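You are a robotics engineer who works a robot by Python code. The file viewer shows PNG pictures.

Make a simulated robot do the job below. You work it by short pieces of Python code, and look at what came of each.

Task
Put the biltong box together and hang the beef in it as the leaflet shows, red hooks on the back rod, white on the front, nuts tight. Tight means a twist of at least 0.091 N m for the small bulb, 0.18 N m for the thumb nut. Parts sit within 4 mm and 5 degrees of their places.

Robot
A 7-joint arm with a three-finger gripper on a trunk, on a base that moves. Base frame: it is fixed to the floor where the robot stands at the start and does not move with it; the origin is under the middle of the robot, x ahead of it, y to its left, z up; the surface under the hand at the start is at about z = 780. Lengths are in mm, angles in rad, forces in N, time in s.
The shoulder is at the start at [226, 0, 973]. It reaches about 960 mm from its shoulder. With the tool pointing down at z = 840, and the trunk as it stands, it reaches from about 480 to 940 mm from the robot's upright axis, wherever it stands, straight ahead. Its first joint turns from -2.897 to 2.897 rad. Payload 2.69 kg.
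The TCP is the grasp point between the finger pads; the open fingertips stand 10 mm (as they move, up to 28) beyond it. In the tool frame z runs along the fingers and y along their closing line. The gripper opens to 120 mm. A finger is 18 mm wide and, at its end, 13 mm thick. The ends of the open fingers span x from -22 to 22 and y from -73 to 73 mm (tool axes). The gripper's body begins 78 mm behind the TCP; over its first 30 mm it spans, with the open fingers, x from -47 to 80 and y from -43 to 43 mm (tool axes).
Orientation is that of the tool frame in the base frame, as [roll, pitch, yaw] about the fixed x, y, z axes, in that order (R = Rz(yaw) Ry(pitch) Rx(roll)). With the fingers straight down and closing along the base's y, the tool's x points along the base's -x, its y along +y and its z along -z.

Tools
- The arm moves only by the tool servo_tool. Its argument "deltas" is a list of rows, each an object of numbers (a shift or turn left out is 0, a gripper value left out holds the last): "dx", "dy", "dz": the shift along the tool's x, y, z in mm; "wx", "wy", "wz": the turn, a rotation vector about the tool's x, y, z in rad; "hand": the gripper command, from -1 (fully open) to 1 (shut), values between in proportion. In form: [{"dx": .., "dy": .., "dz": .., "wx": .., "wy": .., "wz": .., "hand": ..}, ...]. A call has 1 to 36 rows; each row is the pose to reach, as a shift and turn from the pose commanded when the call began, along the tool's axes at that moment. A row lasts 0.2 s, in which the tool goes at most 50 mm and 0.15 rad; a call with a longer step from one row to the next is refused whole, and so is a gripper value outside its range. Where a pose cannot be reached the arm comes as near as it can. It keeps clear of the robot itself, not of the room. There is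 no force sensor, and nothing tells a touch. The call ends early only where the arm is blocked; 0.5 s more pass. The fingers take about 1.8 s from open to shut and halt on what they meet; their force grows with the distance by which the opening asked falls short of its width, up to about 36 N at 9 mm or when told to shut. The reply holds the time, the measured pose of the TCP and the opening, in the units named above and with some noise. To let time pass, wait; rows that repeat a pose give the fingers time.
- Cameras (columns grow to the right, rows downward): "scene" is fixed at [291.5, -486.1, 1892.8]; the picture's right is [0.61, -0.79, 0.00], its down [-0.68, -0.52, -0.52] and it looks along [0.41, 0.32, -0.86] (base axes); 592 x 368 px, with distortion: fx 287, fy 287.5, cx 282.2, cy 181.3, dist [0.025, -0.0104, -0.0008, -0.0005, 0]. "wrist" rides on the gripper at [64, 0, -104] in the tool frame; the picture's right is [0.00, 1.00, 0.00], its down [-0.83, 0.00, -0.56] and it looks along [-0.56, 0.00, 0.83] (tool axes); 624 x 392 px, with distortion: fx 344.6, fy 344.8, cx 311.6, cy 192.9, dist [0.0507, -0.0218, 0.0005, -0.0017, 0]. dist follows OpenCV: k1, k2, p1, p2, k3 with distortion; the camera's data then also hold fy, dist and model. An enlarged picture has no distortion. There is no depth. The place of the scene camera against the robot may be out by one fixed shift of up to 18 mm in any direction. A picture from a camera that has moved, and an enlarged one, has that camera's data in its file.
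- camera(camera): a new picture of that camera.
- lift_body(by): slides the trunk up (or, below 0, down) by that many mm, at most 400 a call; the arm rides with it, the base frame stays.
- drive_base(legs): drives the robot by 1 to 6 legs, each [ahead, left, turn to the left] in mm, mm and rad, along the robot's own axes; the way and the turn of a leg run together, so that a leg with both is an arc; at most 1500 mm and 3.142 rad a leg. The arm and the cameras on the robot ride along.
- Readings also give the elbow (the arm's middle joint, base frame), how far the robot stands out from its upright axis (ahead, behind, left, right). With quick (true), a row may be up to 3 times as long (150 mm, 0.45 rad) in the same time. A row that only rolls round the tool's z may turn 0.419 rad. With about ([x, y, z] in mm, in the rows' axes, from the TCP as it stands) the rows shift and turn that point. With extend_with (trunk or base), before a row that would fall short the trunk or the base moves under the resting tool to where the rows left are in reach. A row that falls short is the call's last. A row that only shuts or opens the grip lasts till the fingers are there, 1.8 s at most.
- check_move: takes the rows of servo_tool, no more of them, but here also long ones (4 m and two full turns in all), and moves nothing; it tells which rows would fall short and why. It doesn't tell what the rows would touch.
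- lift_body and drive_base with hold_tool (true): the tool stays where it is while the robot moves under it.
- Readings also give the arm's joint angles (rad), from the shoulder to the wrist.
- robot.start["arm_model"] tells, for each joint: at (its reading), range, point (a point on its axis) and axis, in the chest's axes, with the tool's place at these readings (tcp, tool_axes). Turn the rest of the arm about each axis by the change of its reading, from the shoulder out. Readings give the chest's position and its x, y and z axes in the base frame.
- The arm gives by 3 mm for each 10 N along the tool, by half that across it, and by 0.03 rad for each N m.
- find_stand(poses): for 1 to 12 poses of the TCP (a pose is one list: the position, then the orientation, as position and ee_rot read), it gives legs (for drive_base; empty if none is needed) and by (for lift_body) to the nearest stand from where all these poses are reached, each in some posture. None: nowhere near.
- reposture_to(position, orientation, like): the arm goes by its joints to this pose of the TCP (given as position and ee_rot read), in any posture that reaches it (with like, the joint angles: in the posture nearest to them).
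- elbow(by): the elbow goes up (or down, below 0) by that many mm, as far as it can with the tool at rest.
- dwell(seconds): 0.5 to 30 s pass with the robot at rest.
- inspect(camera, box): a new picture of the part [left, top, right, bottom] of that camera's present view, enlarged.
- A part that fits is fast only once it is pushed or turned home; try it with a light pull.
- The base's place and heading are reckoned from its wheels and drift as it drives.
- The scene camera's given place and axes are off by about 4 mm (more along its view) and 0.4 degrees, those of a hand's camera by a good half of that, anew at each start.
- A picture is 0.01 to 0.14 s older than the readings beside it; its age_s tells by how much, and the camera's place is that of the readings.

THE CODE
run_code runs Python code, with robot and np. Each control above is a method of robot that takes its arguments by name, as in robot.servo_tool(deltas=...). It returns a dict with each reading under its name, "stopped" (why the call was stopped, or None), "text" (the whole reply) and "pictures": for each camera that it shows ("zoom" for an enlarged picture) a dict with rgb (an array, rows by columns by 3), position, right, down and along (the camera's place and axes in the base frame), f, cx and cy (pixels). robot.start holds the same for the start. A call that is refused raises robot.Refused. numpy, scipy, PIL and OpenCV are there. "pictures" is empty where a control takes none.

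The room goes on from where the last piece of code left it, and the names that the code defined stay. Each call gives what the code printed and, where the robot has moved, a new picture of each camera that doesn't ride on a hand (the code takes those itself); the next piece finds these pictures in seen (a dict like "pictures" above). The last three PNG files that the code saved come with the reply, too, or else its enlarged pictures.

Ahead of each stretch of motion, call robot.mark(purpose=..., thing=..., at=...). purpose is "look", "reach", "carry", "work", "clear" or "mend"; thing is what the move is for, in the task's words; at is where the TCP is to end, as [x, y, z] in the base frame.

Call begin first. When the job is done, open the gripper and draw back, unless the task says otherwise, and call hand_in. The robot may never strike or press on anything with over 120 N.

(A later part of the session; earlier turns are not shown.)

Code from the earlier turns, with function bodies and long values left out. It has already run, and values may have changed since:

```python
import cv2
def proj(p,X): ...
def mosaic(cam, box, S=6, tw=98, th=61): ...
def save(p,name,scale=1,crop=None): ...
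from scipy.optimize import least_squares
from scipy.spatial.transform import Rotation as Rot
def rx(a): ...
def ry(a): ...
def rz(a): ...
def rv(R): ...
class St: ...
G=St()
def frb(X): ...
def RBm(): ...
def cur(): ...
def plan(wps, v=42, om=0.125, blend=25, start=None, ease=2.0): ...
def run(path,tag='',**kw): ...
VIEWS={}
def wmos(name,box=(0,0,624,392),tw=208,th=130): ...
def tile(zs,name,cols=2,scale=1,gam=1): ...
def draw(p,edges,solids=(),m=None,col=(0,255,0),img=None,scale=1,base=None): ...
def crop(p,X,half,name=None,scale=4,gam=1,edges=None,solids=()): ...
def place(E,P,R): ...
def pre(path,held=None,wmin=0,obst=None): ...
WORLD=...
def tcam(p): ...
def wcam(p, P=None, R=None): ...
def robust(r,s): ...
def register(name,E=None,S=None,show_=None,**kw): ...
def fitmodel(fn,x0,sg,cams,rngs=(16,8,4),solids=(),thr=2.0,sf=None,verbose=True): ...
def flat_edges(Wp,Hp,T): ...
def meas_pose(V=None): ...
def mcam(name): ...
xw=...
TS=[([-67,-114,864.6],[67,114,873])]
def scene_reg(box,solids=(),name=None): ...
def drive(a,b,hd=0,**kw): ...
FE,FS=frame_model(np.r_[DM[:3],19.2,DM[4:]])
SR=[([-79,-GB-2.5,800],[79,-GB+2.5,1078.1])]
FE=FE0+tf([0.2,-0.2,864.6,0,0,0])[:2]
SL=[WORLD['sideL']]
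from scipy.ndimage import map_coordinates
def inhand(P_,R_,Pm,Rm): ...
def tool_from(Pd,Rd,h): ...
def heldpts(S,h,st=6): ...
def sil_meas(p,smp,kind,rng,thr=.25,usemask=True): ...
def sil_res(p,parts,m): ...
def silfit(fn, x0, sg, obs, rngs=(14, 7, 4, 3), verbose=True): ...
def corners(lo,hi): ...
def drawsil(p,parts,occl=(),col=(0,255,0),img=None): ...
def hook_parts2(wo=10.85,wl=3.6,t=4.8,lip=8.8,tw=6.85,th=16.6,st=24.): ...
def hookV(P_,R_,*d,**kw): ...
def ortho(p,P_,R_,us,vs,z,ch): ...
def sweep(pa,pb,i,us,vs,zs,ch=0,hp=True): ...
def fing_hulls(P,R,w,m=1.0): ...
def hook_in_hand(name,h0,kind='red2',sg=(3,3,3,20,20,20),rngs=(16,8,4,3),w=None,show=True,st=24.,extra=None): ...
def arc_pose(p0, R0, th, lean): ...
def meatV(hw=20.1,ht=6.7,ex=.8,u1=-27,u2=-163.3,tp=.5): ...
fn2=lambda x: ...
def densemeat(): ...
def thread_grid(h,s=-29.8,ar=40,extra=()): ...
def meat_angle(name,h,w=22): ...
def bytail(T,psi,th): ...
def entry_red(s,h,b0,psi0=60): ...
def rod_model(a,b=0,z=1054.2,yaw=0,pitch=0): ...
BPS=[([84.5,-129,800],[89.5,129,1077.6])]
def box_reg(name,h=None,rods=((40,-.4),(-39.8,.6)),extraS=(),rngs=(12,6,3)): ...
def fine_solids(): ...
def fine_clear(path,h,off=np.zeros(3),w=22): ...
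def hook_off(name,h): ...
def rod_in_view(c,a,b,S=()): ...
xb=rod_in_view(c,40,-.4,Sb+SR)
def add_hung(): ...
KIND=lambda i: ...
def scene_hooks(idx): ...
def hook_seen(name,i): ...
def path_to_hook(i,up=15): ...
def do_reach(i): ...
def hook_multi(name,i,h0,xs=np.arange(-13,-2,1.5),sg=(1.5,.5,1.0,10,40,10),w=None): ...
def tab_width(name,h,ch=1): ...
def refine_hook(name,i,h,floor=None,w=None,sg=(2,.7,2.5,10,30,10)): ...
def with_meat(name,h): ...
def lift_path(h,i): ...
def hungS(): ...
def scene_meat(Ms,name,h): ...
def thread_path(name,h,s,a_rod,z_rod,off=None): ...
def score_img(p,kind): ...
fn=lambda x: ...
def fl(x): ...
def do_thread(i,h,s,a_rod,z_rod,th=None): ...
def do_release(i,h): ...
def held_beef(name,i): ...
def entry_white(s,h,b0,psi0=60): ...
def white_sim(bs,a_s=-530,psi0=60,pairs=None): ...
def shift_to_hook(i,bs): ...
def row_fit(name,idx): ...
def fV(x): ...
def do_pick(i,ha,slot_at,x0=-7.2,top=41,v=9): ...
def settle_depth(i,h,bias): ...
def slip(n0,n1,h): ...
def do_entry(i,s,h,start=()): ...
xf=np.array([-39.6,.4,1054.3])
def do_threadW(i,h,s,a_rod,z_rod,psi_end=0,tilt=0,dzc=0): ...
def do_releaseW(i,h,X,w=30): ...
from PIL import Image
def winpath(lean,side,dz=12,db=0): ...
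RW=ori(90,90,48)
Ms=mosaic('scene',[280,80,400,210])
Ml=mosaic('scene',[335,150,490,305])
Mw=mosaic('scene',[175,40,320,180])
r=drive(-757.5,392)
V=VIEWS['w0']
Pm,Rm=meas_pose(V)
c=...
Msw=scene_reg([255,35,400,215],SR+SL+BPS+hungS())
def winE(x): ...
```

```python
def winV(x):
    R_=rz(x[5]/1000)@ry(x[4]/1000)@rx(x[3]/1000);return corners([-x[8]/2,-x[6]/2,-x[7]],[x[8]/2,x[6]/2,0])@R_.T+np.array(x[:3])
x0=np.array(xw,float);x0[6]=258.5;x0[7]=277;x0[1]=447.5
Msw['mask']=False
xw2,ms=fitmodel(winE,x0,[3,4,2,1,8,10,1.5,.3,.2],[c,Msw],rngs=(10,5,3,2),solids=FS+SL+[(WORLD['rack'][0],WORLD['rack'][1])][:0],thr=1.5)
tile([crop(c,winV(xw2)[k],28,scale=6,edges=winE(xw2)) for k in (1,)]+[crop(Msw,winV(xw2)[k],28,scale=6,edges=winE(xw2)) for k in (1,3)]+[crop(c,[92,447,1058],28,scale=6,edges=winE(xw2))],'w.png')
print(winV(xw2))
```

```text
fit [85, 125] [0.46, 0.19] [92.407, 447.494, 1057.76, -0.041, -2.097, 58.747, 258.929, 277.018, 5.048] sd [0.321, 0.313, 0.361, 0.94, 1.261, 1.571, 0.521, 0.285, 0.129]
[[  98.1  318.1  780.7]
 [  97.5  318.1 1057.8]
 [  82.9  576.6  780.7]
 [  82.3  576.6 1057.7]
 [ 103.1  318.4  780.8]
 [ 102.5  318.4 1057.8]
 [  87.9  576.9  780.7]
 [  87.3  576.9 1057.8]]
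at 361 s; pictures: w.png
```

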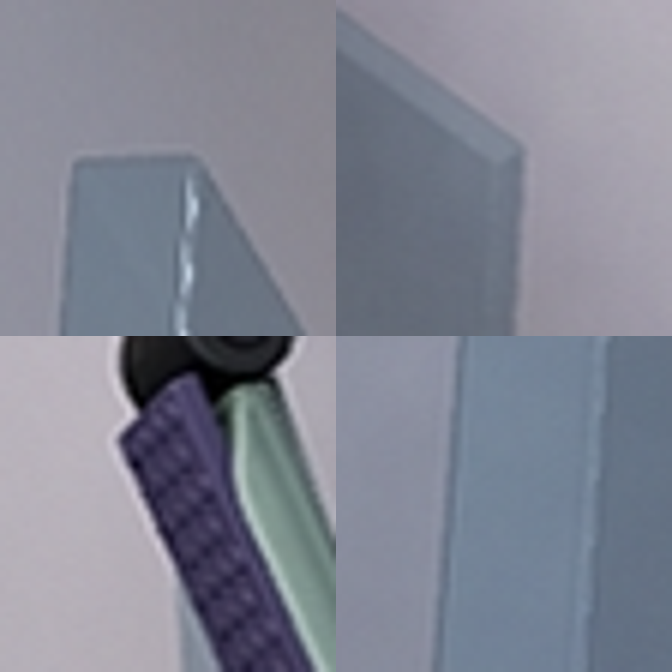

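```python
G.cP=G.cP+RBm()@np.array([1.2,-.2,-1.6]);G.cR=RBm()@rz(-.003)@RBm().T@G.cR
Rw0=rz(xw2[5]/1000)@ry(xw2[4]/1000);Pw0=xw2[:3].copy()
WORLD['window']=([-2.5,-129.5,-277],[2.5,129.5,0],Rw0,Pw0)
Rg=Rw0@RW;g=Pw0+Rw0@[0,10,-8]
W=[(g+Rw0@[-8,16,58],Rg,36),(g+Rw0@[0,8,26],Rg,32),(g,Rg,30)]
path=plan(W,v=26,blend=16,ease=2.5)
r=pre(path,wmin=30);assert 'every row' in r['text']
assert run(path,'reach');V=wmos('w1');c1=mcam('w1');save(draw(c1,winE(xw2)),'w.png',.8)
```

```text
sim: rows 9 maxerr 0.1 0.000 forearm axis clear 110 rack row 8 margins [1.91, 0.45, 1.51, 0.74, 1.83, 0.16, 1.82] q [-0.76, 1.62, 1.05, 0.88, 1.03, 1.76, 1.17] E [-252.  620. 1068.]
clear: ['fing/window 11.3@6', 'body/window 13.9@8', 'knuck/window 14.5@8', 'wrist/wall 54.3@8', 'body/wall 59.0@8', 'knuck/wall 65.0@6']
check: every row is in reach
reach t=363.7 tcp(box) [  91.5  456.8 1052.6] err [-0.3 -0.7  2.8] rerr(mrad) [4.5 4.8 3.7] w=30.4 q=[-0.76, 1.62, 1.05, 0.88, 1.03, 1.77, 1.16] E [-253.  620. 1069.] chestz 1039 stop=None
at 364 s; pictures: scene, w.png
```

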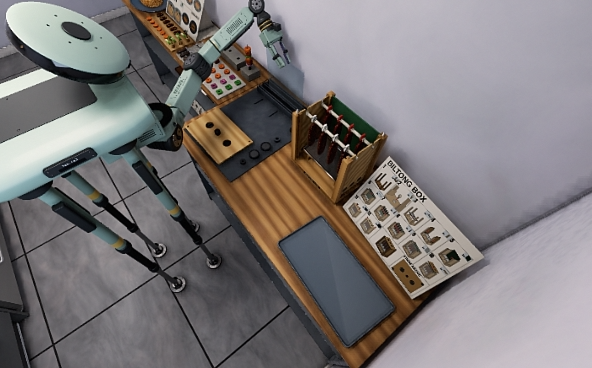

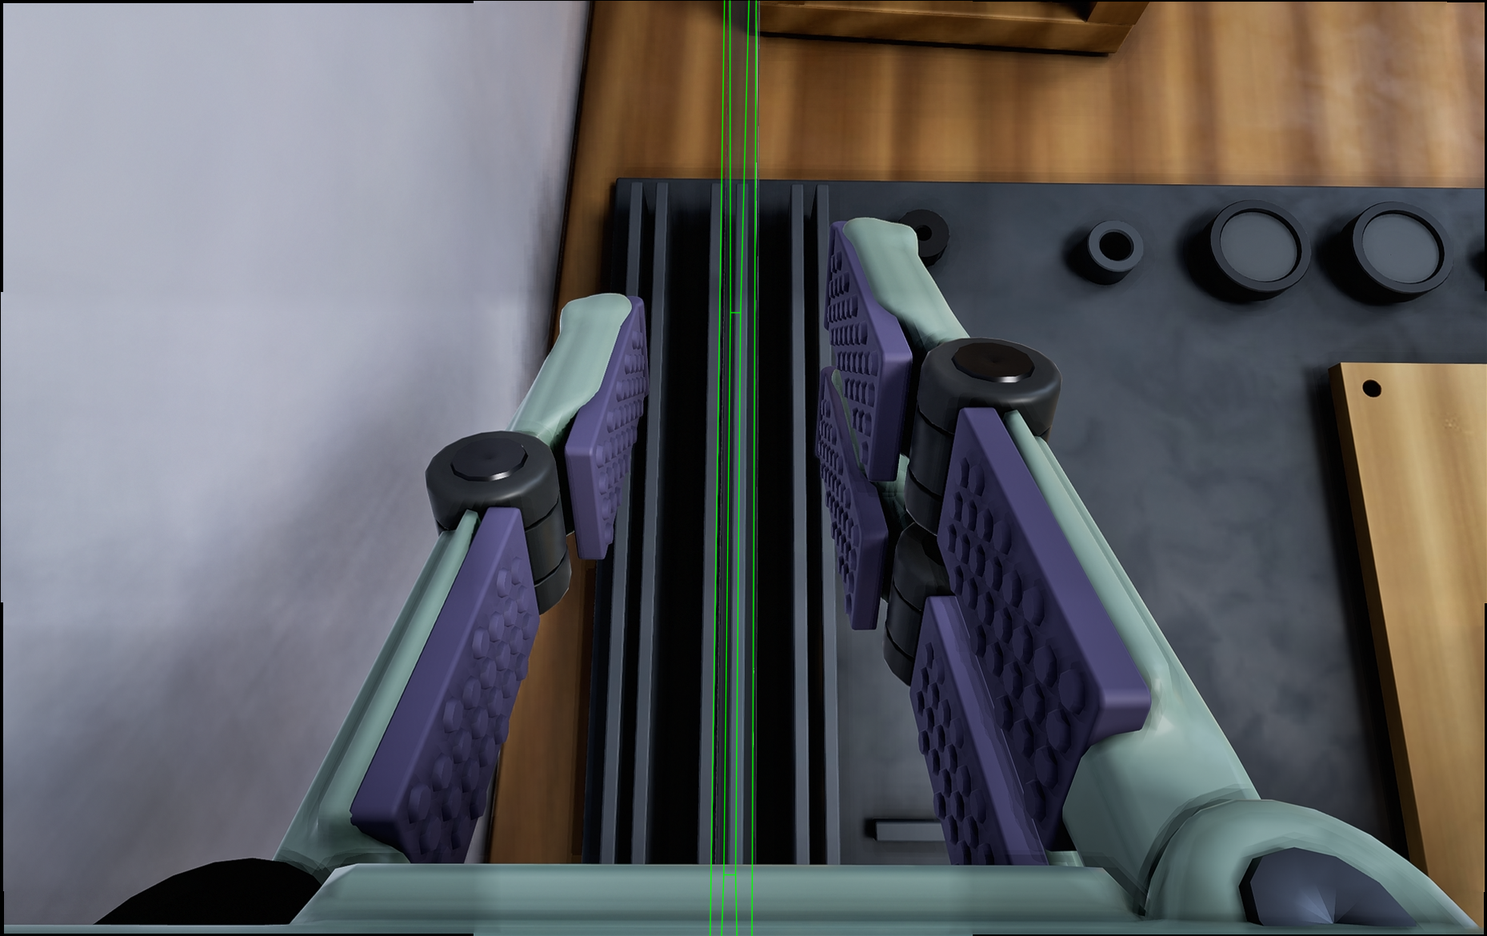

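```python
V=VIEWS['w1'];Pm,Rm=meas_pose(V);print(Pm,rv(Rm@Rg.T)*1000)
ct=tcam(V);print(proj(ct,[[0,0,0],[0,2.5,0],[0,-2.5,0],[30,0,25],[-30,0,-25]]))
im=V['rgb'][:, 800:1050].astype(float);im=(255*(im/255)**.6).astype(np.uint8)
Image.fromarray(cv2.resize(im,None,fx=3,fy=1)).save('w.png')
Ms=scene_reg([255,20,400,215],SR+SL+BPS+hungS())
cs=crop(Ms,Pm,70,scale=6);save(drawsil(cs,fing_hulls(Pm,Rm,30.4,0)+[winV(xw2)]),'s.png')
```

```text
[  92.   457.1 1052.3] [3.9 5.7 3.1]
[[918.7 537.1]
 [940.2 537.2]
 [897.2 536.9]
 [920.8 215.5]
 [916.5 880.5]]
reg n=480 med=0.31 in=0.88 x=[ 0.2 -0.2 -0.  -0.1 -0.3  0.5] sd=[0.5 0.5 0.5 0.5 0.4 0.5]
 scene shift px [-0.2  0.2]
at 364 s; pictures: w.png, s.png
```

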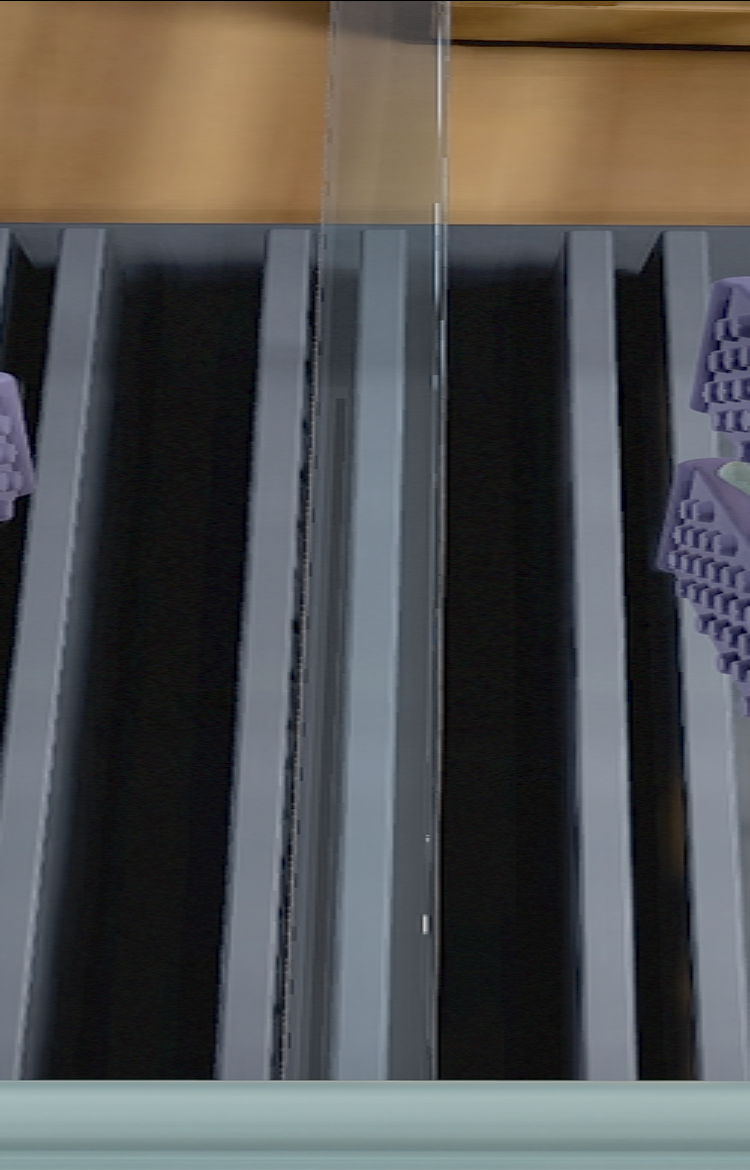

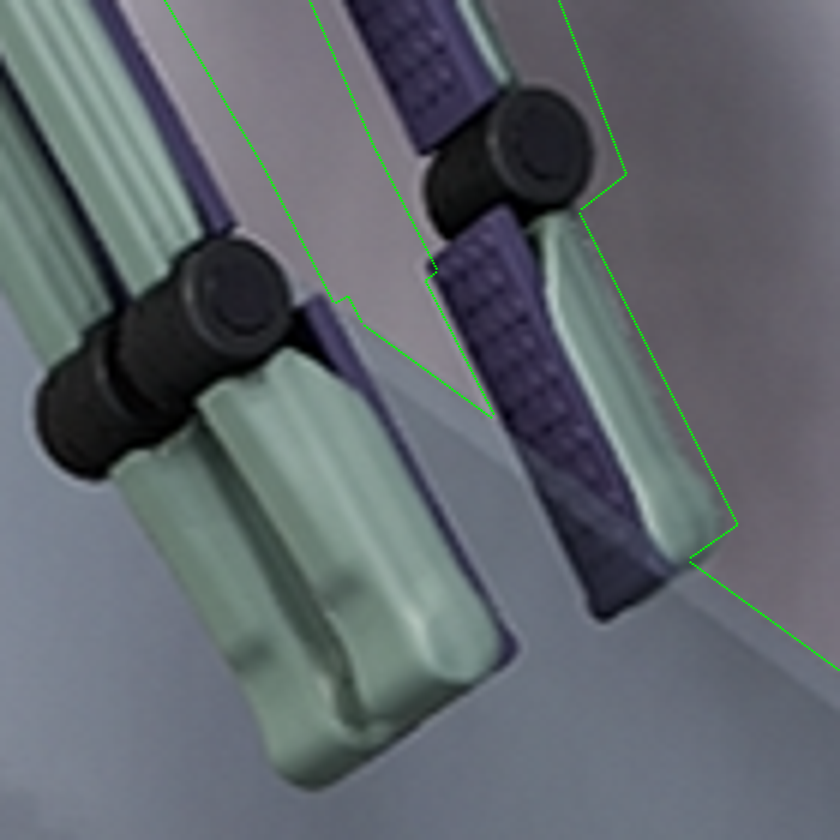

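```python
p,R=cur();Rg2=Rw0@ry(-.011)@Rw0.T@R;g2=p+Rw0@[-.6,0,-4]
path=plan([(g2,Rg2,24)],v=6)+[(g2,Rg2,1.0)]
print([(np.round(x[0],1),round(x[2],2)) for x in path])
assert run(path,'grasp');V=wmos('w2');save(V,'w.png',.8);print(meas_pose(V)[0],rv(meas_pose(V)[1]@Rg2.T)*1000)
```

```text
[(array([  91.7,  457.5, 1048.9]), 0.52), (array([  91.4,  457.5, 1046.6]), 0.58), (array([  91.2,  457.4, 1045.8]), 0.6), (array([  91.2,  457.4, 1045.8]), 1.0)]
grasp t=365.3 tcp(box) [  91.9  458.  1048.3] err [0.7 0.5 2.5] rerr(mrad) [ 5.8 -2.5 -0.1] w=5.4 q=[-0.77, 1.61, 1.05, 0.91, 1.04, 1.76, 1.17] E [-253.  620. 1065.] chestz 1039 stop=None
[  91.9  458.5 1048.1] [ 5.8 -1.7 -0.5]
at 365 s; pictures: scene, w.png
```

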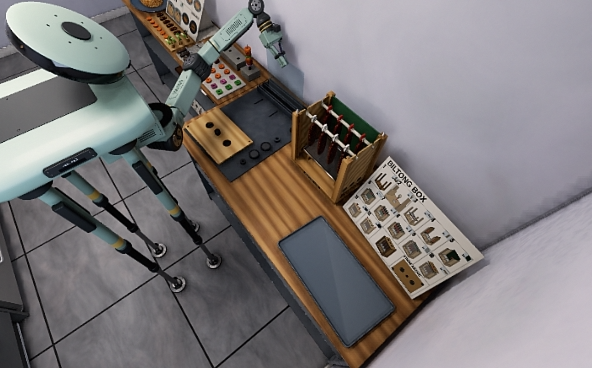

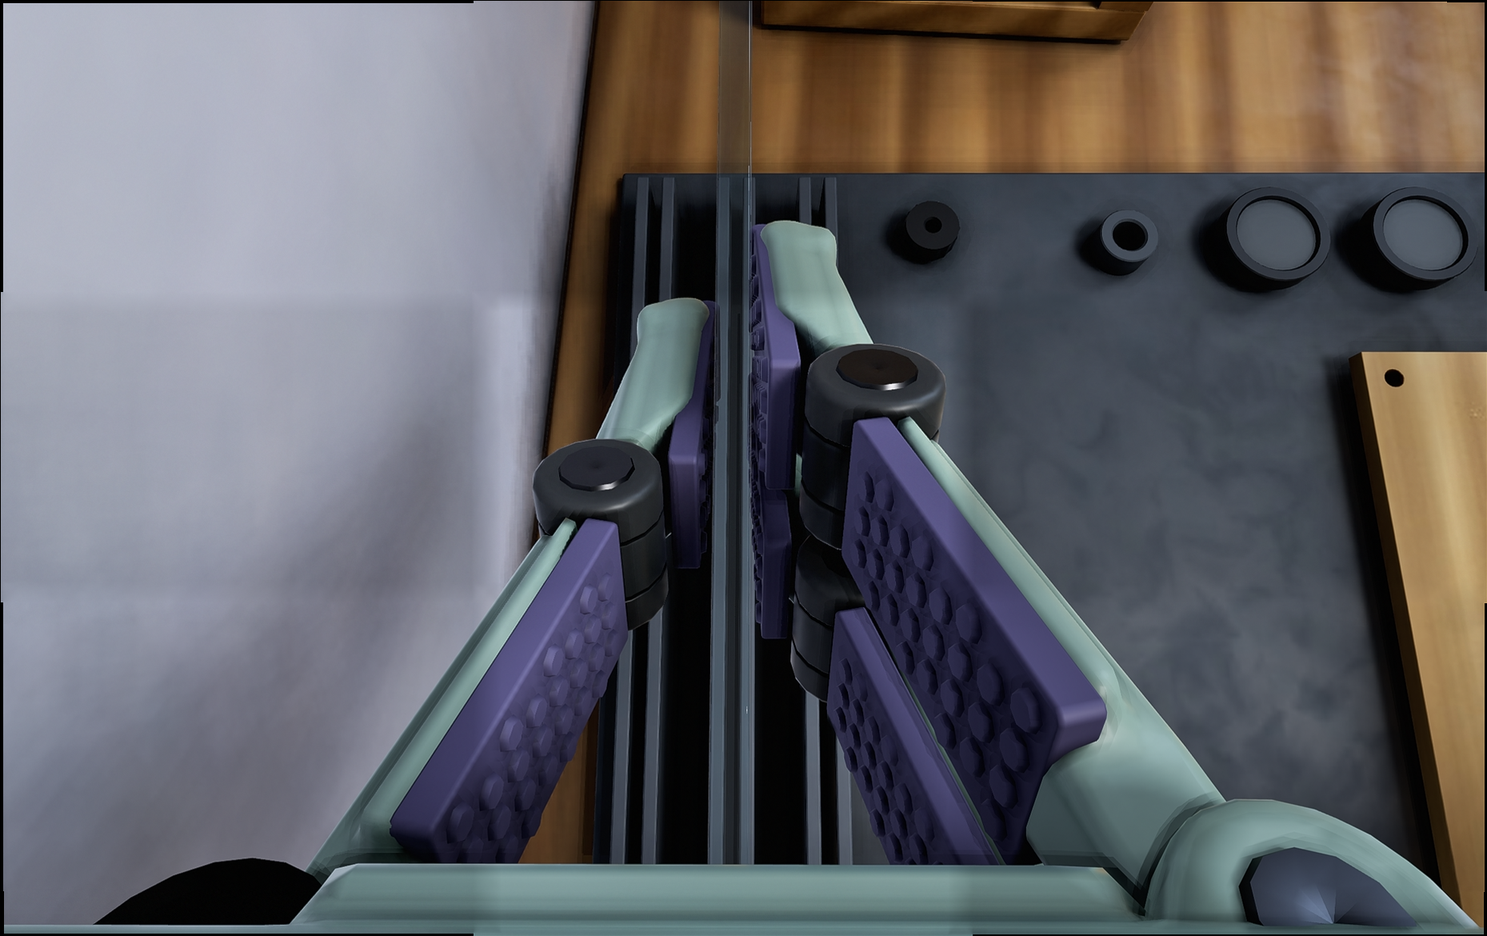

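```python
Pm,Rm=meas_pose(VIEWS['w2']);Pm=Pm+[0,0,1.2]
h=inhand(Pw0,Rw0,Pm,Rm);print(h[0],np.round(h[1],4))
# in-plane part only: the pads fix the window's plane to the tool's x-z plane
zt=h[1][:,2].copy();zt[1]=0;zt/=np.linalg.norm(zt);xt=np.array([0,-1.,0]);hW=(h[0]*[1,0,1],np.c_[xt,np.cross(zt,xt),zt]);print(hW,np.degrees(np.arctan2(zt[0],-zt[2])))
def wtool(a,b,zf,R_=np.eye(3)): return tool_from(np.array([a,b,zf])+R_@[0,0,277],R_,hW)
WINP=heldpts([([-2.5,-129.5,-277],[2.5,129.5,0])],hW,st=9)
WORLD.pop('window')
p,R=cur();up=ry(-.008)@[0,0,1.]
W=[(p+up*58,R),wtool(10,420,935,rz(.03)),wtool(-113,305,1095),wtool(-102,70,1112),wtool(-87,0,1104)]
path=plan(W[:1],v=16,ease=2)[:-1];path+=plan(W,start=path[-1][:2],v=34,blend=22,ease=3) if False else []
path=plan(W,v=30,blend=14,ease=3.5)
r=pre(path,held=WINP,wmin=5);print(len(path),[np.round(x[0],0) for x in path[:6]])
```

```text
[13.6 -0.   2.4] [[-0.  -0.7  0.7]
 [-1.   0.  -0. ]
 [ 0.  -0.7 -0.7]]
(array([13.6, -0. ,  2.4]), array([[ 0. , -0.7,  0.7],
       [-1. , -0. ,  0. ],
       [ 0. , -0.7, -0.7]])) 47.67312809464034
sim: rows 28 maxerr 0.0 0.000 forearm axis clear 111 rack row 0 margins [2.02, 0.0, 1.52, 0.68, 1.67, 0.14, 1.83] q [0.05, 2.16, 0.86, 0.71, 1.19, 1.71, 0.38] E [-248.  352. 1254.]
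clear: ['held/rack -20.4@2', 'held/table -5.1@0', 'held/studF 4.9@26', 'held/FL 18.5@16', 'held/FR 23.6@27', 'held/sideL 27.0@27', 'held/sideR 27.0@27']
check: every row is in reach
28 [array([  91.,  457., 1050.]), array([  91.,  457., 1063.]), array([  91.,  457., 1084.]), array([  85.,  456., 1111.]), array([  67.,  450., 1133.]), array([  48.,  444., 1156.])]
at 365 s; pictures: scene
```

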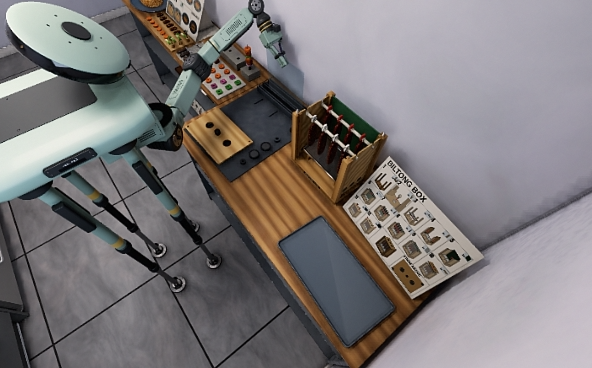

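```python
W=[(p+up*78,R),wtool(10,420,950,rz(.03)),wtool(-113,305,1093),wtool(-102,70,1110),wtool(-87,0,1101)]
path=plan(W,v=30,blend=14,ease=3.5);print([np.round(x[0],0) for x in path[:6]])
r=pre(path,held=WINP,wmin=5);assert 'every row' in r['text']
robot.mark(purpose='carry',thing='clear window',at=frb(wtool(-87,0,800.4)[0]).tolist())
assert run(path,'carry');V=wmos('w3');save(V,'w.png',.8)
Ms=scene_reg([250,0,400,200],SR+SL+BPS+hungS());save(Ms,'s.png',1.0)
```

```text
[array([  91.,  457., 1050.]), array([  91.,  457., 1063.]), array([  91.,  457., 1084.]), array([  91.,  457., 1113.]), array([  78.,  453., 1138.]), array([  59.,  447., 1160.])]
sim: rows 28 maxerr 0.1 0.000 forearm axis clear 111 rack row 0 margins [2.04, 0.0, 1.52, 0.7, 1.7, 0.12, 1.83] q [0.03, 2.16, 0.89, 0.73, 1.16, 1.69, 0.37] E [-247.  357. 1253.]
clear: ['held/rack -20.2@2', 'held/table -5.1@0', 'held/studF 2.0@26', 'held/FL 16.9@16', 'held/FR 20.6@27', 'held/sideL 24.1@27', 'held/sideR 24.1@27']
check: every row is in reach
carry t=371.4 tcp(box) [ -85.7   10.6 1369.7] err [ 1.3 -0.4  0.1] rerr(mrad) [1.1 0.4 1.7] w=5.4 q=[0.04, 2.17, 0.88, 0.73, 1.17, 1.7, 0.37] E [-250.  354. 1253.] chestz 1039 stop=None
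reg n=480 med=0.28 in=0.89 x=[ 0.2 -0.2 -0.1  0.  -0.1  0.3] sd=[0.5 0.5 0.5 0.5 0.4 0.5]
 scene shift px [-0.3  0.1]
at 371 s; pictures: scene, w.png, s.png
```

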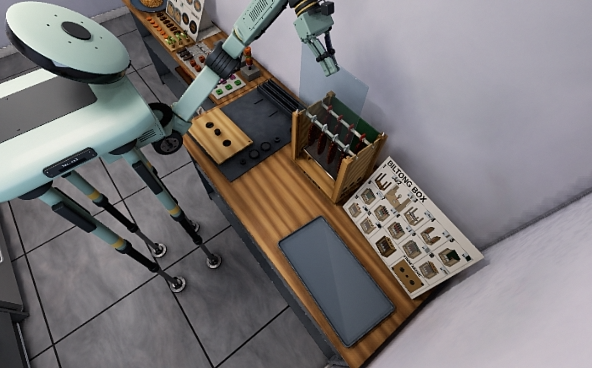

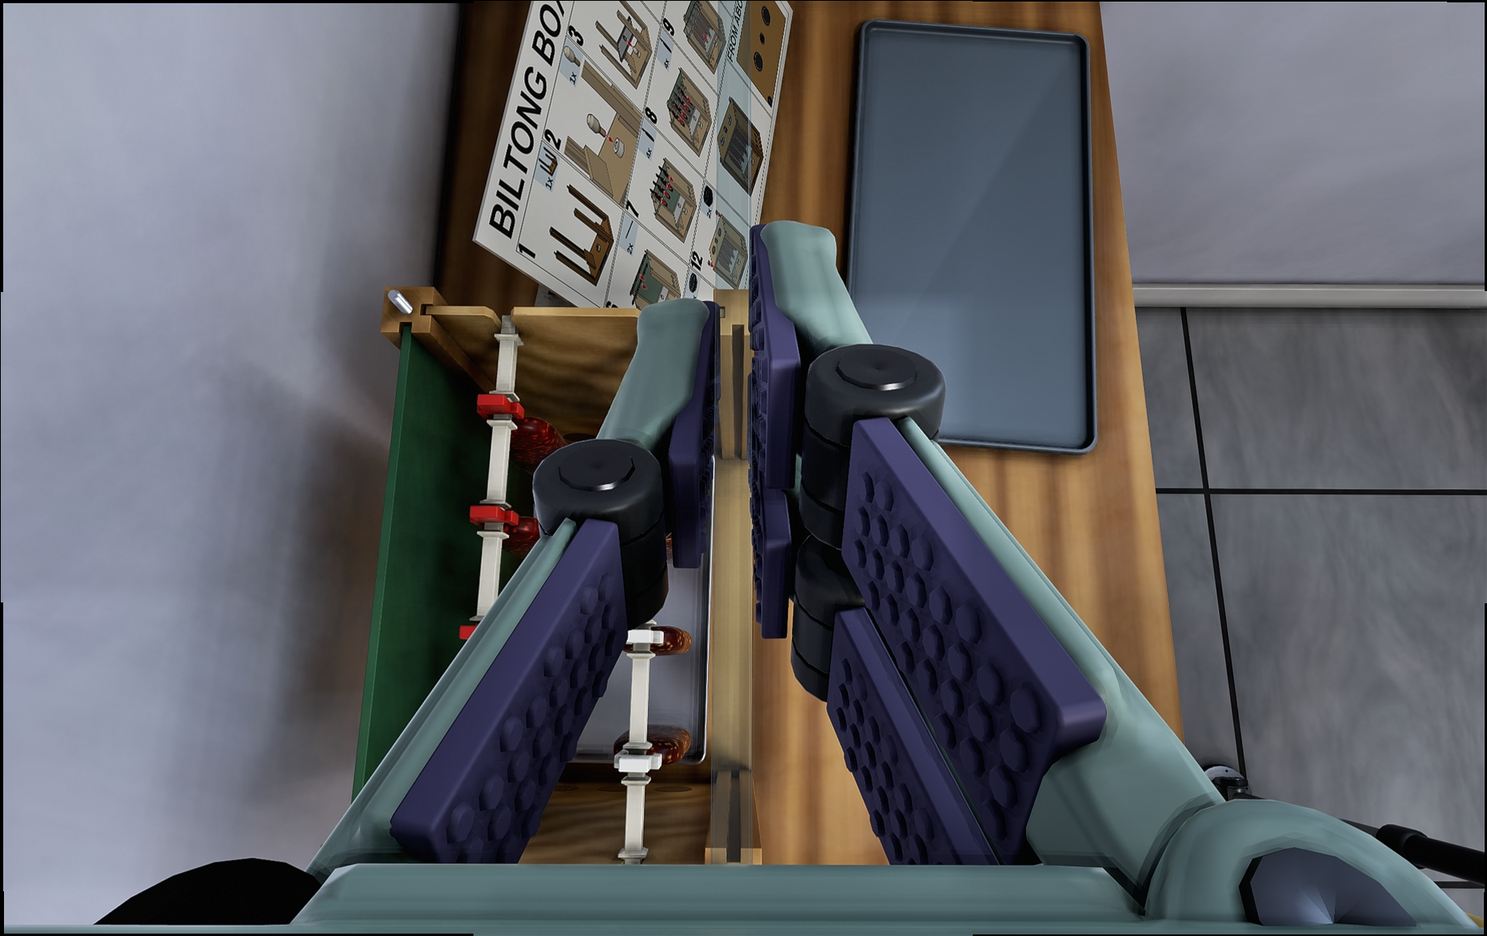

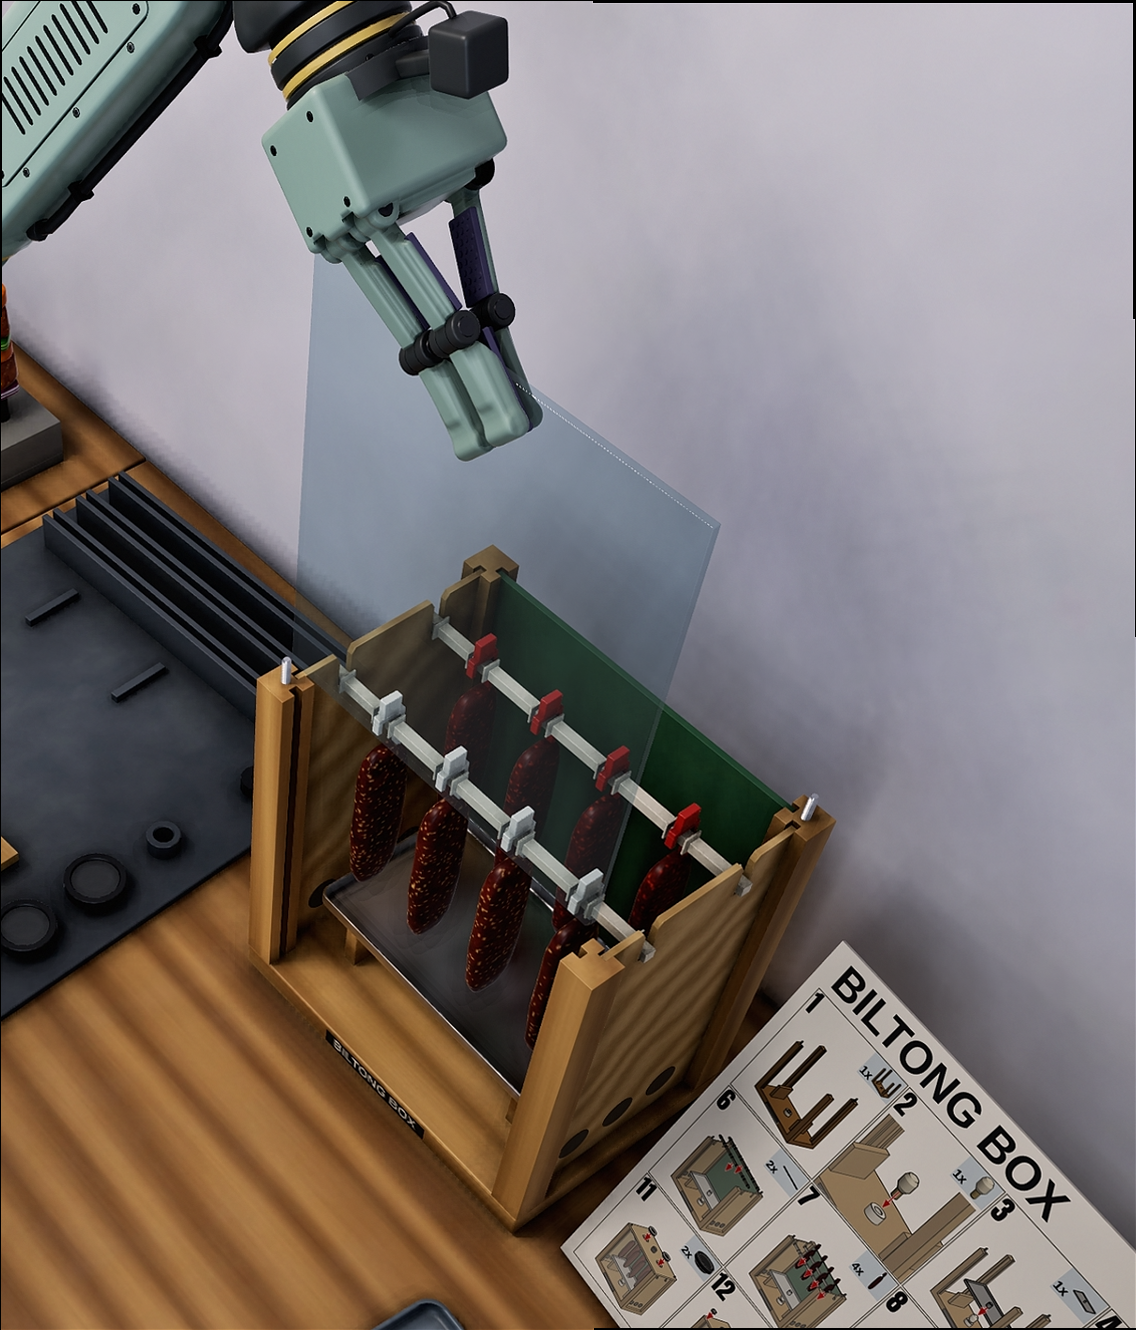

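```python
def win_meas(name,box=[250,0,400,200],hh=None,show=True):
    global Ms,cw,fnW,xW
    hh=hW if hh is None else hh
    c,E,S=box_reg(name,None,rods=(tuple(xb),tuple(xf)),extraS=hungS(),rngs=(10,5,3));cw=c;V=VIEWS[name]
    P0,R0=V['tP']+V['tR']@hh[0],V['tR']@hh[1]
    Ms=scene_reg(box,SR+SL+BPS+hungS())
    def pz(x): return P0+x[:3],Rot.from_rotvec(np.array(x[3:6])/1000).as_matrix()@R0
    def fn(x):
        W,H=x[6:8];T=5
        L=[([-T/2,W/2,-12],[-T/2,W/2,-H]),([-T/2,W/2,-H],[-T/2,-W/2,-H]),([T/2,-W/2,-H],[T/2,-W/2,0]),([T/2,-W/2,0],[T/2,-30,0]),([-T/2,-W/2,-H],[-T/2,-W/2,0])]
        P,R=pz(x);return [(P+R@p,P+R@q) for p,q in L]
    fnW=fn;print('kin top',P0,'foot',np.round([P0+R0@[0,s*129.4,-277] for s in(-1,1)],2).tolist(),'rot',rv(R0)*1000)
    return P0,R0,fn,pz
print(type(FE[0]),FE[0])
P0,R0,fn,pz=win_meas('w3')
x00=np.r_[np.zeros(6),258.9,277]
E=fn(x00)
ims=[]
for X_ in (P0+R0@[0,129.4,-277],P0+R0@[0,-129.4,-277],P0+R0@[0,-129.4,0],P0+R0@[0,129.4,-100]):
    q=crop(Ms,X_,40,scale=5,gam=.7);ims+=[q,draw(q,E)]
tile(ims,'s.png',cols=4)
save(draw(cw,list(FE),FS),'w.png',1.2,crop=(450,250,1200,1100))
```

```text
<class 'tuple'> ([np.float64(-99.86894291554907), np.float64(-124.26506912961102), np.float64(799.2)], [np.float64(-99.86894291554907), np.float64(124.26506912961102), np.float64(799.2)])
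reg n=632 med=0.65 in=0.66 x=[-0.6 -2.   2.2  2.6 -1.6  3.3] sd=[0.5 1.2 0.3 2.5 0.9 0.7]
 true tool [ -87.3    9.3 1371.7] true-cmd [-0.3 -1.7  2.1] [ 2.6 -1.6  3.3] true-meas [-1.6 -1.2  2. ] [ 1.6 -2.   1.6]
reg n=481 med=0.28 in=0.89 x=[ 0.2 -0.2 -0.1 -0.  -0.1  0.3] sd=[0.5 0.5 0.5 0.5 0.4 0.5]
 scene shift px [-0.3  0.1]
kin top [ -87.3   -1.7 1380.1] foot [[-86.39, -130.35, 1102.74], [-87.25, 128.45, 1103.42]] rot [ 2.6 -1.6  3.3]
at 371 s; pictures: s.png, w.png
```

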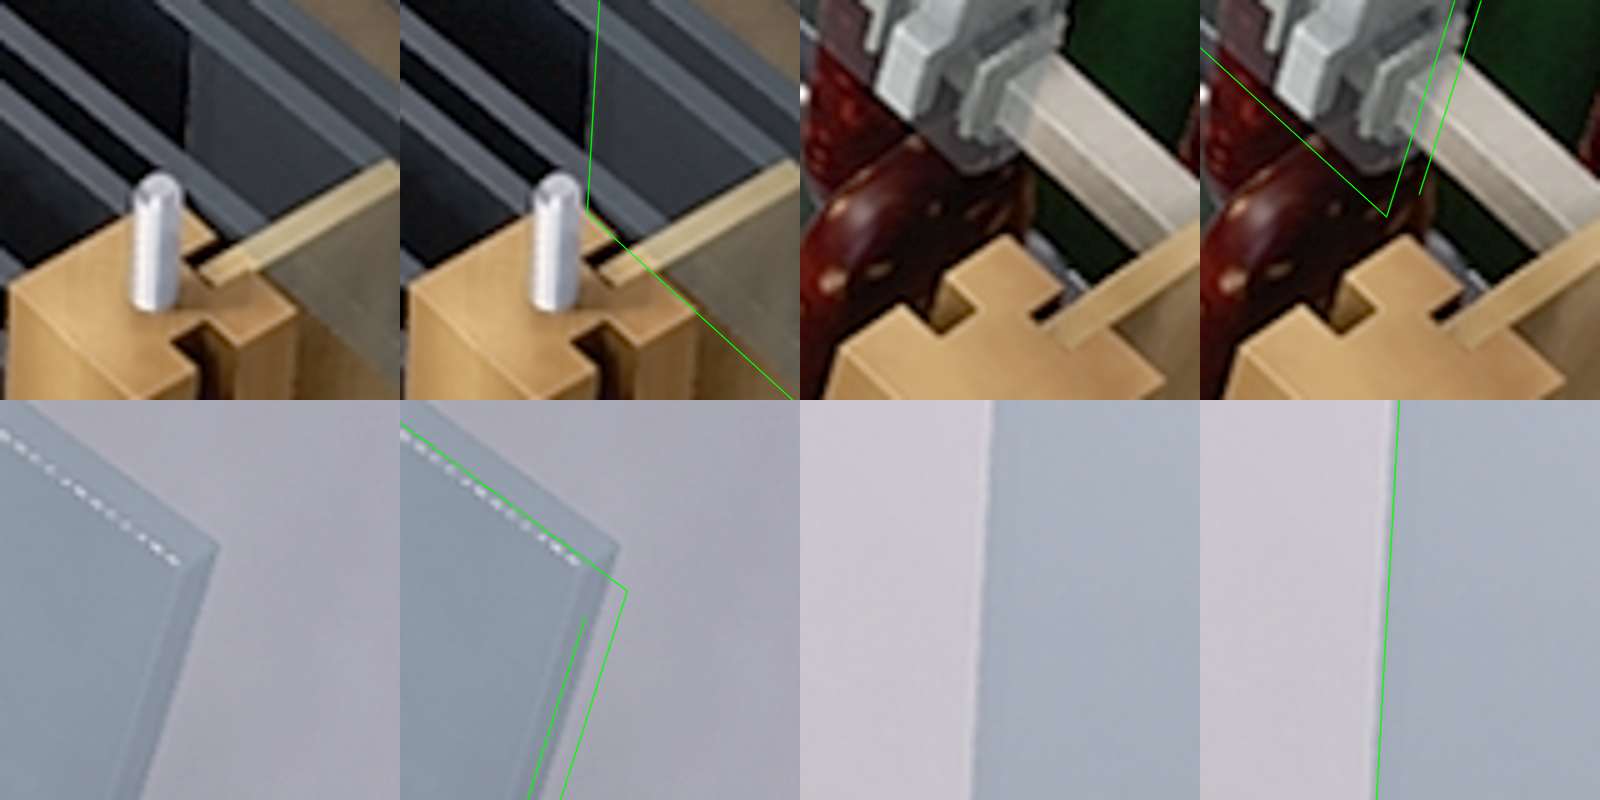

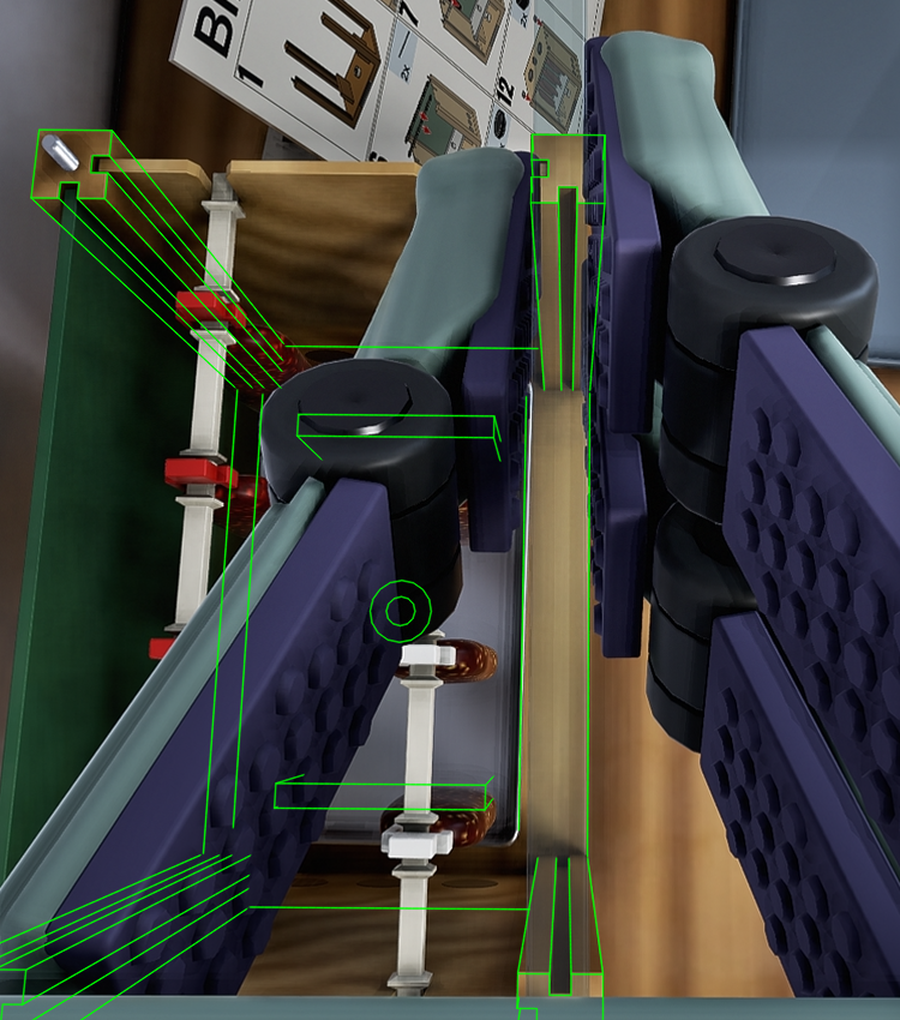

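```python
print(Ms['f'],Ms['cx'],Ms['cy'],Ms['rgb'].shape,Msw['f'],Msw['cx'],Msw['cy'],Msw['rgb'].shape)
def warp_to(A,B):
    # B resampled into A's pixel grid (same camera place)
    M=np.array([[B['f']/A['f'],0,B['cx']-A['cx']*B['f']/A['f']],[0,B['f']/A['f'],B['cy']-A['cy']*B['f']/A['f']]])
    return cv2.warpAffine(B['rgb'],M,A['rgb'].shape[1::-1],flags=cv2.INTER_LINEAR|cv2.WARP_INVERSE_MAP)
Bg=warp_to(Ms,Msw).astype(np.float32);A=Ms['rgb'].astype(np.float32)
d=np.clip(128+3*(A-Bg),0,255).astype(np.uint8);q=dict(Ms);q['rgb']=d
save(draw(q,fn(x00)),'s.png',1.8,crop=(230,400,780,1020))
```

```text
1743.1 195.44091956672042 1093.3 (1330, 1136, 3) 1740.1 164.6257317354229 883.2 (1331, 1133, 3)
at 371 s; pictures: s.png
```

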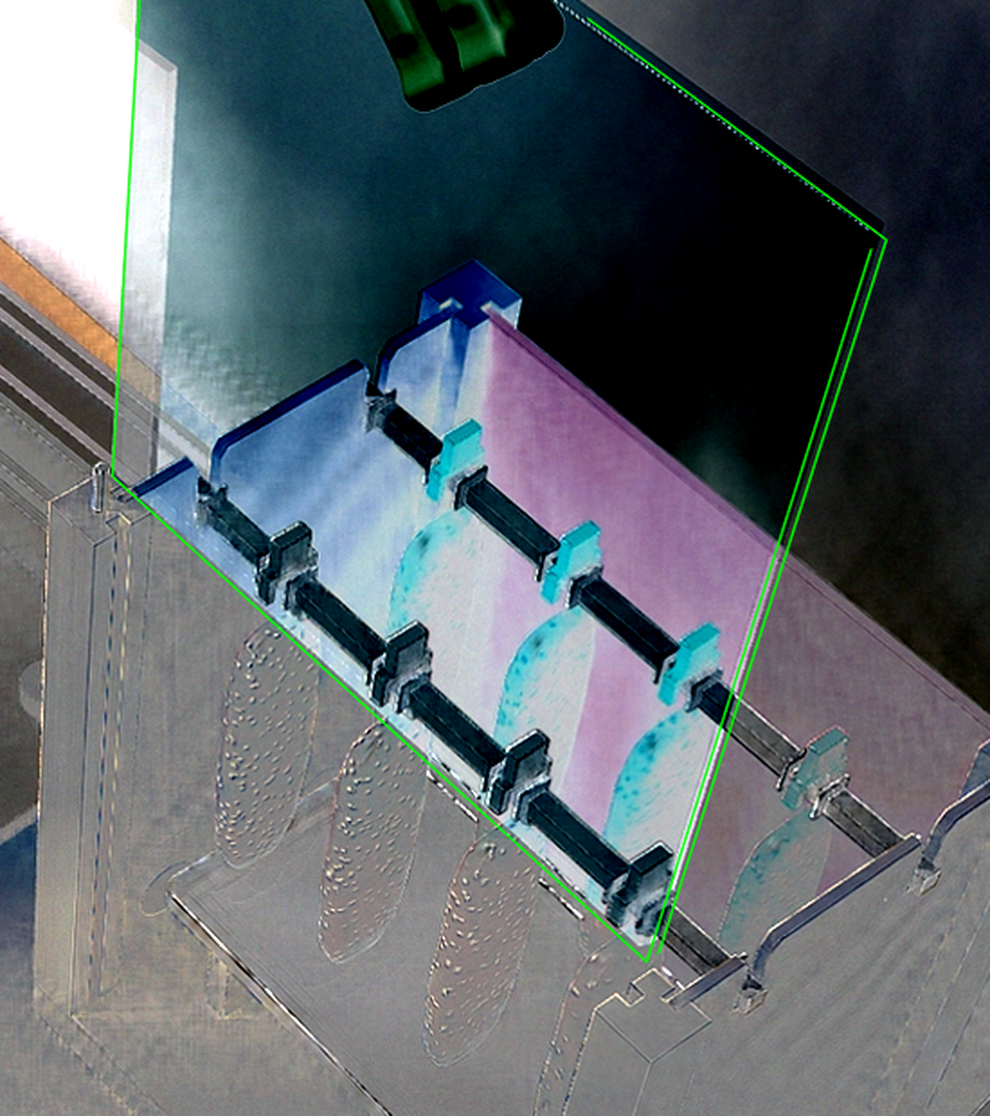

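```python
def win_edges(M,P_,R_,W=258,H=277,T=5,rng=12,Bg=None):
    im=M['rgb'].astype(np.float32)
    L={'left':([-T/2,W/2,-8],[-T/2,W/2,-H+8]),'bot':([-T/2,W/2-10,-H],[-T/2,-W/2+10,-H]),'right':([T/2,-W/2,-H+14],[T/2,-W/2,-8]),'top':([T/2,-W/2+10,0],[T/2,-25,0])}
    out={};cen=proj(M,P_+R_@[0,0,-H/2])[0];strips=[]
    for k,(p,q) in L.items():
        p,q=np.array(p),np.array(q);a,b=proj(M,[P_+R_@p,P_+R_@q]);n_=int(np.linalg.norm(b-a));d=(b-a)/np.linalg.norm(b-a);n=np.array([d[1],-d[0]]);n=n if n@(a-cen)>0 else -n
        t=np.arange(n_);s=np.arange(-rng,rng+.01,.25);Q=a+t[:,None,None]*d+s[None,:,None]*n
        I=np.stack([map_coordinates(im[...,c],[Q[...,1],Q[...,0]],order=1) for c in range(3)],-1)
        ch=I[...,2]-I[...,0]
        g=np.abs(I[:,6:]-I[:,:-6]).sum(2)+np.abs(ch[:,6:]-ch[:,:-6]);g=np.minimum(g/ (np.median(g,1,keepdims=True)+4),4);sc_=s[3:-3]
        best_=(-1,)
        for e0 in np.arange(-rng+1,rng-1,.25):
            for e1 in np.arange(-rng+1,rng-1,.25):
                if abs(e0-e1)>9: continue
                j=np.round((e0+(e1-e0)*t/n_-sc_[0])/.25).astype(int);v=g[t,j].mean()
                if v>best_[0]: best_=(v,e0,e1)
        _,e0,e1=best_;rows=[]
        for tt in np.array_split(t,12):
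            o=np.arange(-2,2.01,.25);pr=np.mean([np.interp(e0+(e1-e0)*x/n_+o,sc_,g[x]) for x in tt],0);w=np.clip(pr-(pr.min()+pr.max())/2,0,None)
            if pr.max()>2.2: e=e0+(e1-e0)*tt.mean()/n_+w@o/w.sum();rows.append((tt.mean()/n_,e,*(a+tt.mean()*d+e*n)))
        out[k]=np.array(rows).reshape(-1,4);print(k,np.round(best_,2),np.round(out[k][:,1],1).tolist());strips.append(cv2.resize(I.transpose(1,0,2).astype(np.uint8),(900,len(s)*2)))
    Image.fromarray((255*(np.vstack(strips)/255.)**.7).astype(np.uint8)).save('s.png');return out
oe=win_edges(Ms,P0,R0,258.9)
```

```text
left [3.7 0.8 1. ] [1.3, 1.2, 1.3, 1.3, 1.2, 1.1, 1.1, 1.0, 1.0, 0.8, 1.1, 1.1]
bot [ 3.4 -2.  -3.5] [-1.7, -2.3, -2.3, -2.5, -2.5, -2.6, -2.8, -3.9, -3.9, -3.2, -4.0, -3.4]
right [ 3.9 -2.2 -3.8] [-2.3, -2.6, -2.7, -2.8, -2.9, -3.0, -3.1, -3.4, -3.5, -3.7, -3.7, -3.8]
top [4.  6.2 5.2] [6.7, 6.6, 6.5, 6.4, 6.4, 6.3, 6.2, 6.1, 6.1, 5.9, 5.8, 5.7]
at 371 s; pictures: s.png
```

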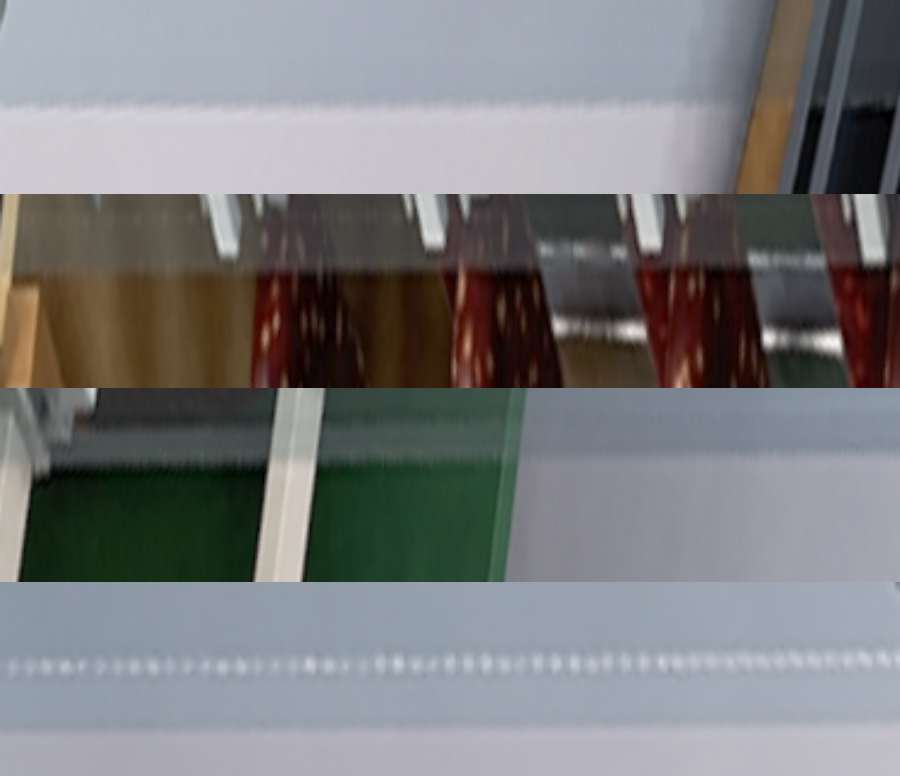

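```python
def win_fit(M,oe,P_,R_,W0=258.5,H0=277,T=5,sW=.8,sH=.8,pa=(.5,2.5,2.5),pr=(8,3,2)):
    def pz(x): return P_+x[:3],Rot.from_rotvec(x[3:6]/1000).as_matrix()@R_
    def f(x):
        P,R=pz(x);W,H=x[6:8]
        L={'left':([-T/2,W/2,0],[-T/2,W/2,-H]),'bot':([-T/2,W/2,-H],[-T/2,-W/2,-H]),'right':([T/2,-W/2,-H],[T/2,-W/2,0]),'top':([T/2,-W/2,0],[T/2,W/2,0])}
        r=[]
        for k,(p,q) in L.items():
            if k not in oe or len(oe[k])<4: continue
            a,b=proj(M,[P+R@p,P+R@q]);d=(b-a)/np.linalg.norm(b-a);n=np.array([d[1],-d[0]]);r.append(robust((oe[k][:,2:]-a)@n,.7)/np.sqrt(len(oe[k])/3)/.3)
        r.append([(W-W0)/sW,(H-H0)/sH]);r.append(x[:3]/np.array(pa));r.append(x[3:6]/np.array(pr))
        return np.concatenate(r)
    so=least_squares(f,np.r_[np.zeros(6),W0,H0]);x=so.x;P,R=pz(x)
    cor=[P+R@[0,s*x[6]/2,-x[7]] for s in(-1,1)]
    print('cost %.1f'%so.cost,np.round(x,2).tolist(),'top',np.round(P,2).tolist(),'rot',np.round(rv(R)*1000,1).tolist(),'foot',np.round(cor,2).tolist());return P,R,x
win_fit(Ms,oe,P0,R0);win_fit(Ms,oe,P0,R0,pr=(8,15,2));win_fit(Ms,oe,P0,R0,pa=(2,3,3),pr=(8,15,10));win_fit(Ms,oe,P0,R0,sW=3,sH=3)
# wrist: top face edges and grooves along rows
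V=VIEWS['w3'];im=V['rgb'].astype(np.float32)
def rowprof(y,x0=880,x1=965,hh=4): return im[y-hh:y+hh+1,x0:x1].mean(0)
import matplotlib
```

```text
cost 4.1 [0.22, 1.66, 2.88, -2.71, 1.36, 1.25, 257.87, 276.81] top [-87.04, -0.01, 1382.96] rot [-0.1, -0.2, 4.6] foot [[-86.39, -128.98, 1106.17], [-87.57, 128.89, 1106.14]]
cost 4.0 [0.24, 1.68, 2.85, -2.98, 1.77, 1.12, 257.89, 276.66] top [-87.02, 0.0, 1382.93] rot [-0.4, 0.2, 4.4] foot [[-86.5, -129.04, 1106.32], [-87.64, 128.84, 1106.22]]
cost 2.9 [1.25, 2.48, 1.8, -2.93, 2.1, 2.37, 258.09, 276.95] top [-86.01, 0.81, 1381.88] rot [-0.3, 0.5, 5.7] foot [[-85.42, -128.33, 1104.97], [-86.89, 129.76, 1104.89]]
cost 3.7 [0.08, 1.51, 2.97, -2.99, 1.86, 1.54, 257.68, 276.47] top [-87.18, -0.17, 1383.05] rot [-0.4, 0.3, 4.9] foot [[-86.63, -129.11, 1106.63], [-87.88, 128.57, 1106.53]]
Traceback (most recent call last):
  File "code203", line 19, in <module>
    import matplotlib
ModuleNotFoundError: No module named 'matplotlib'
at 371 s; pictures: none, as the robot has not moved
```

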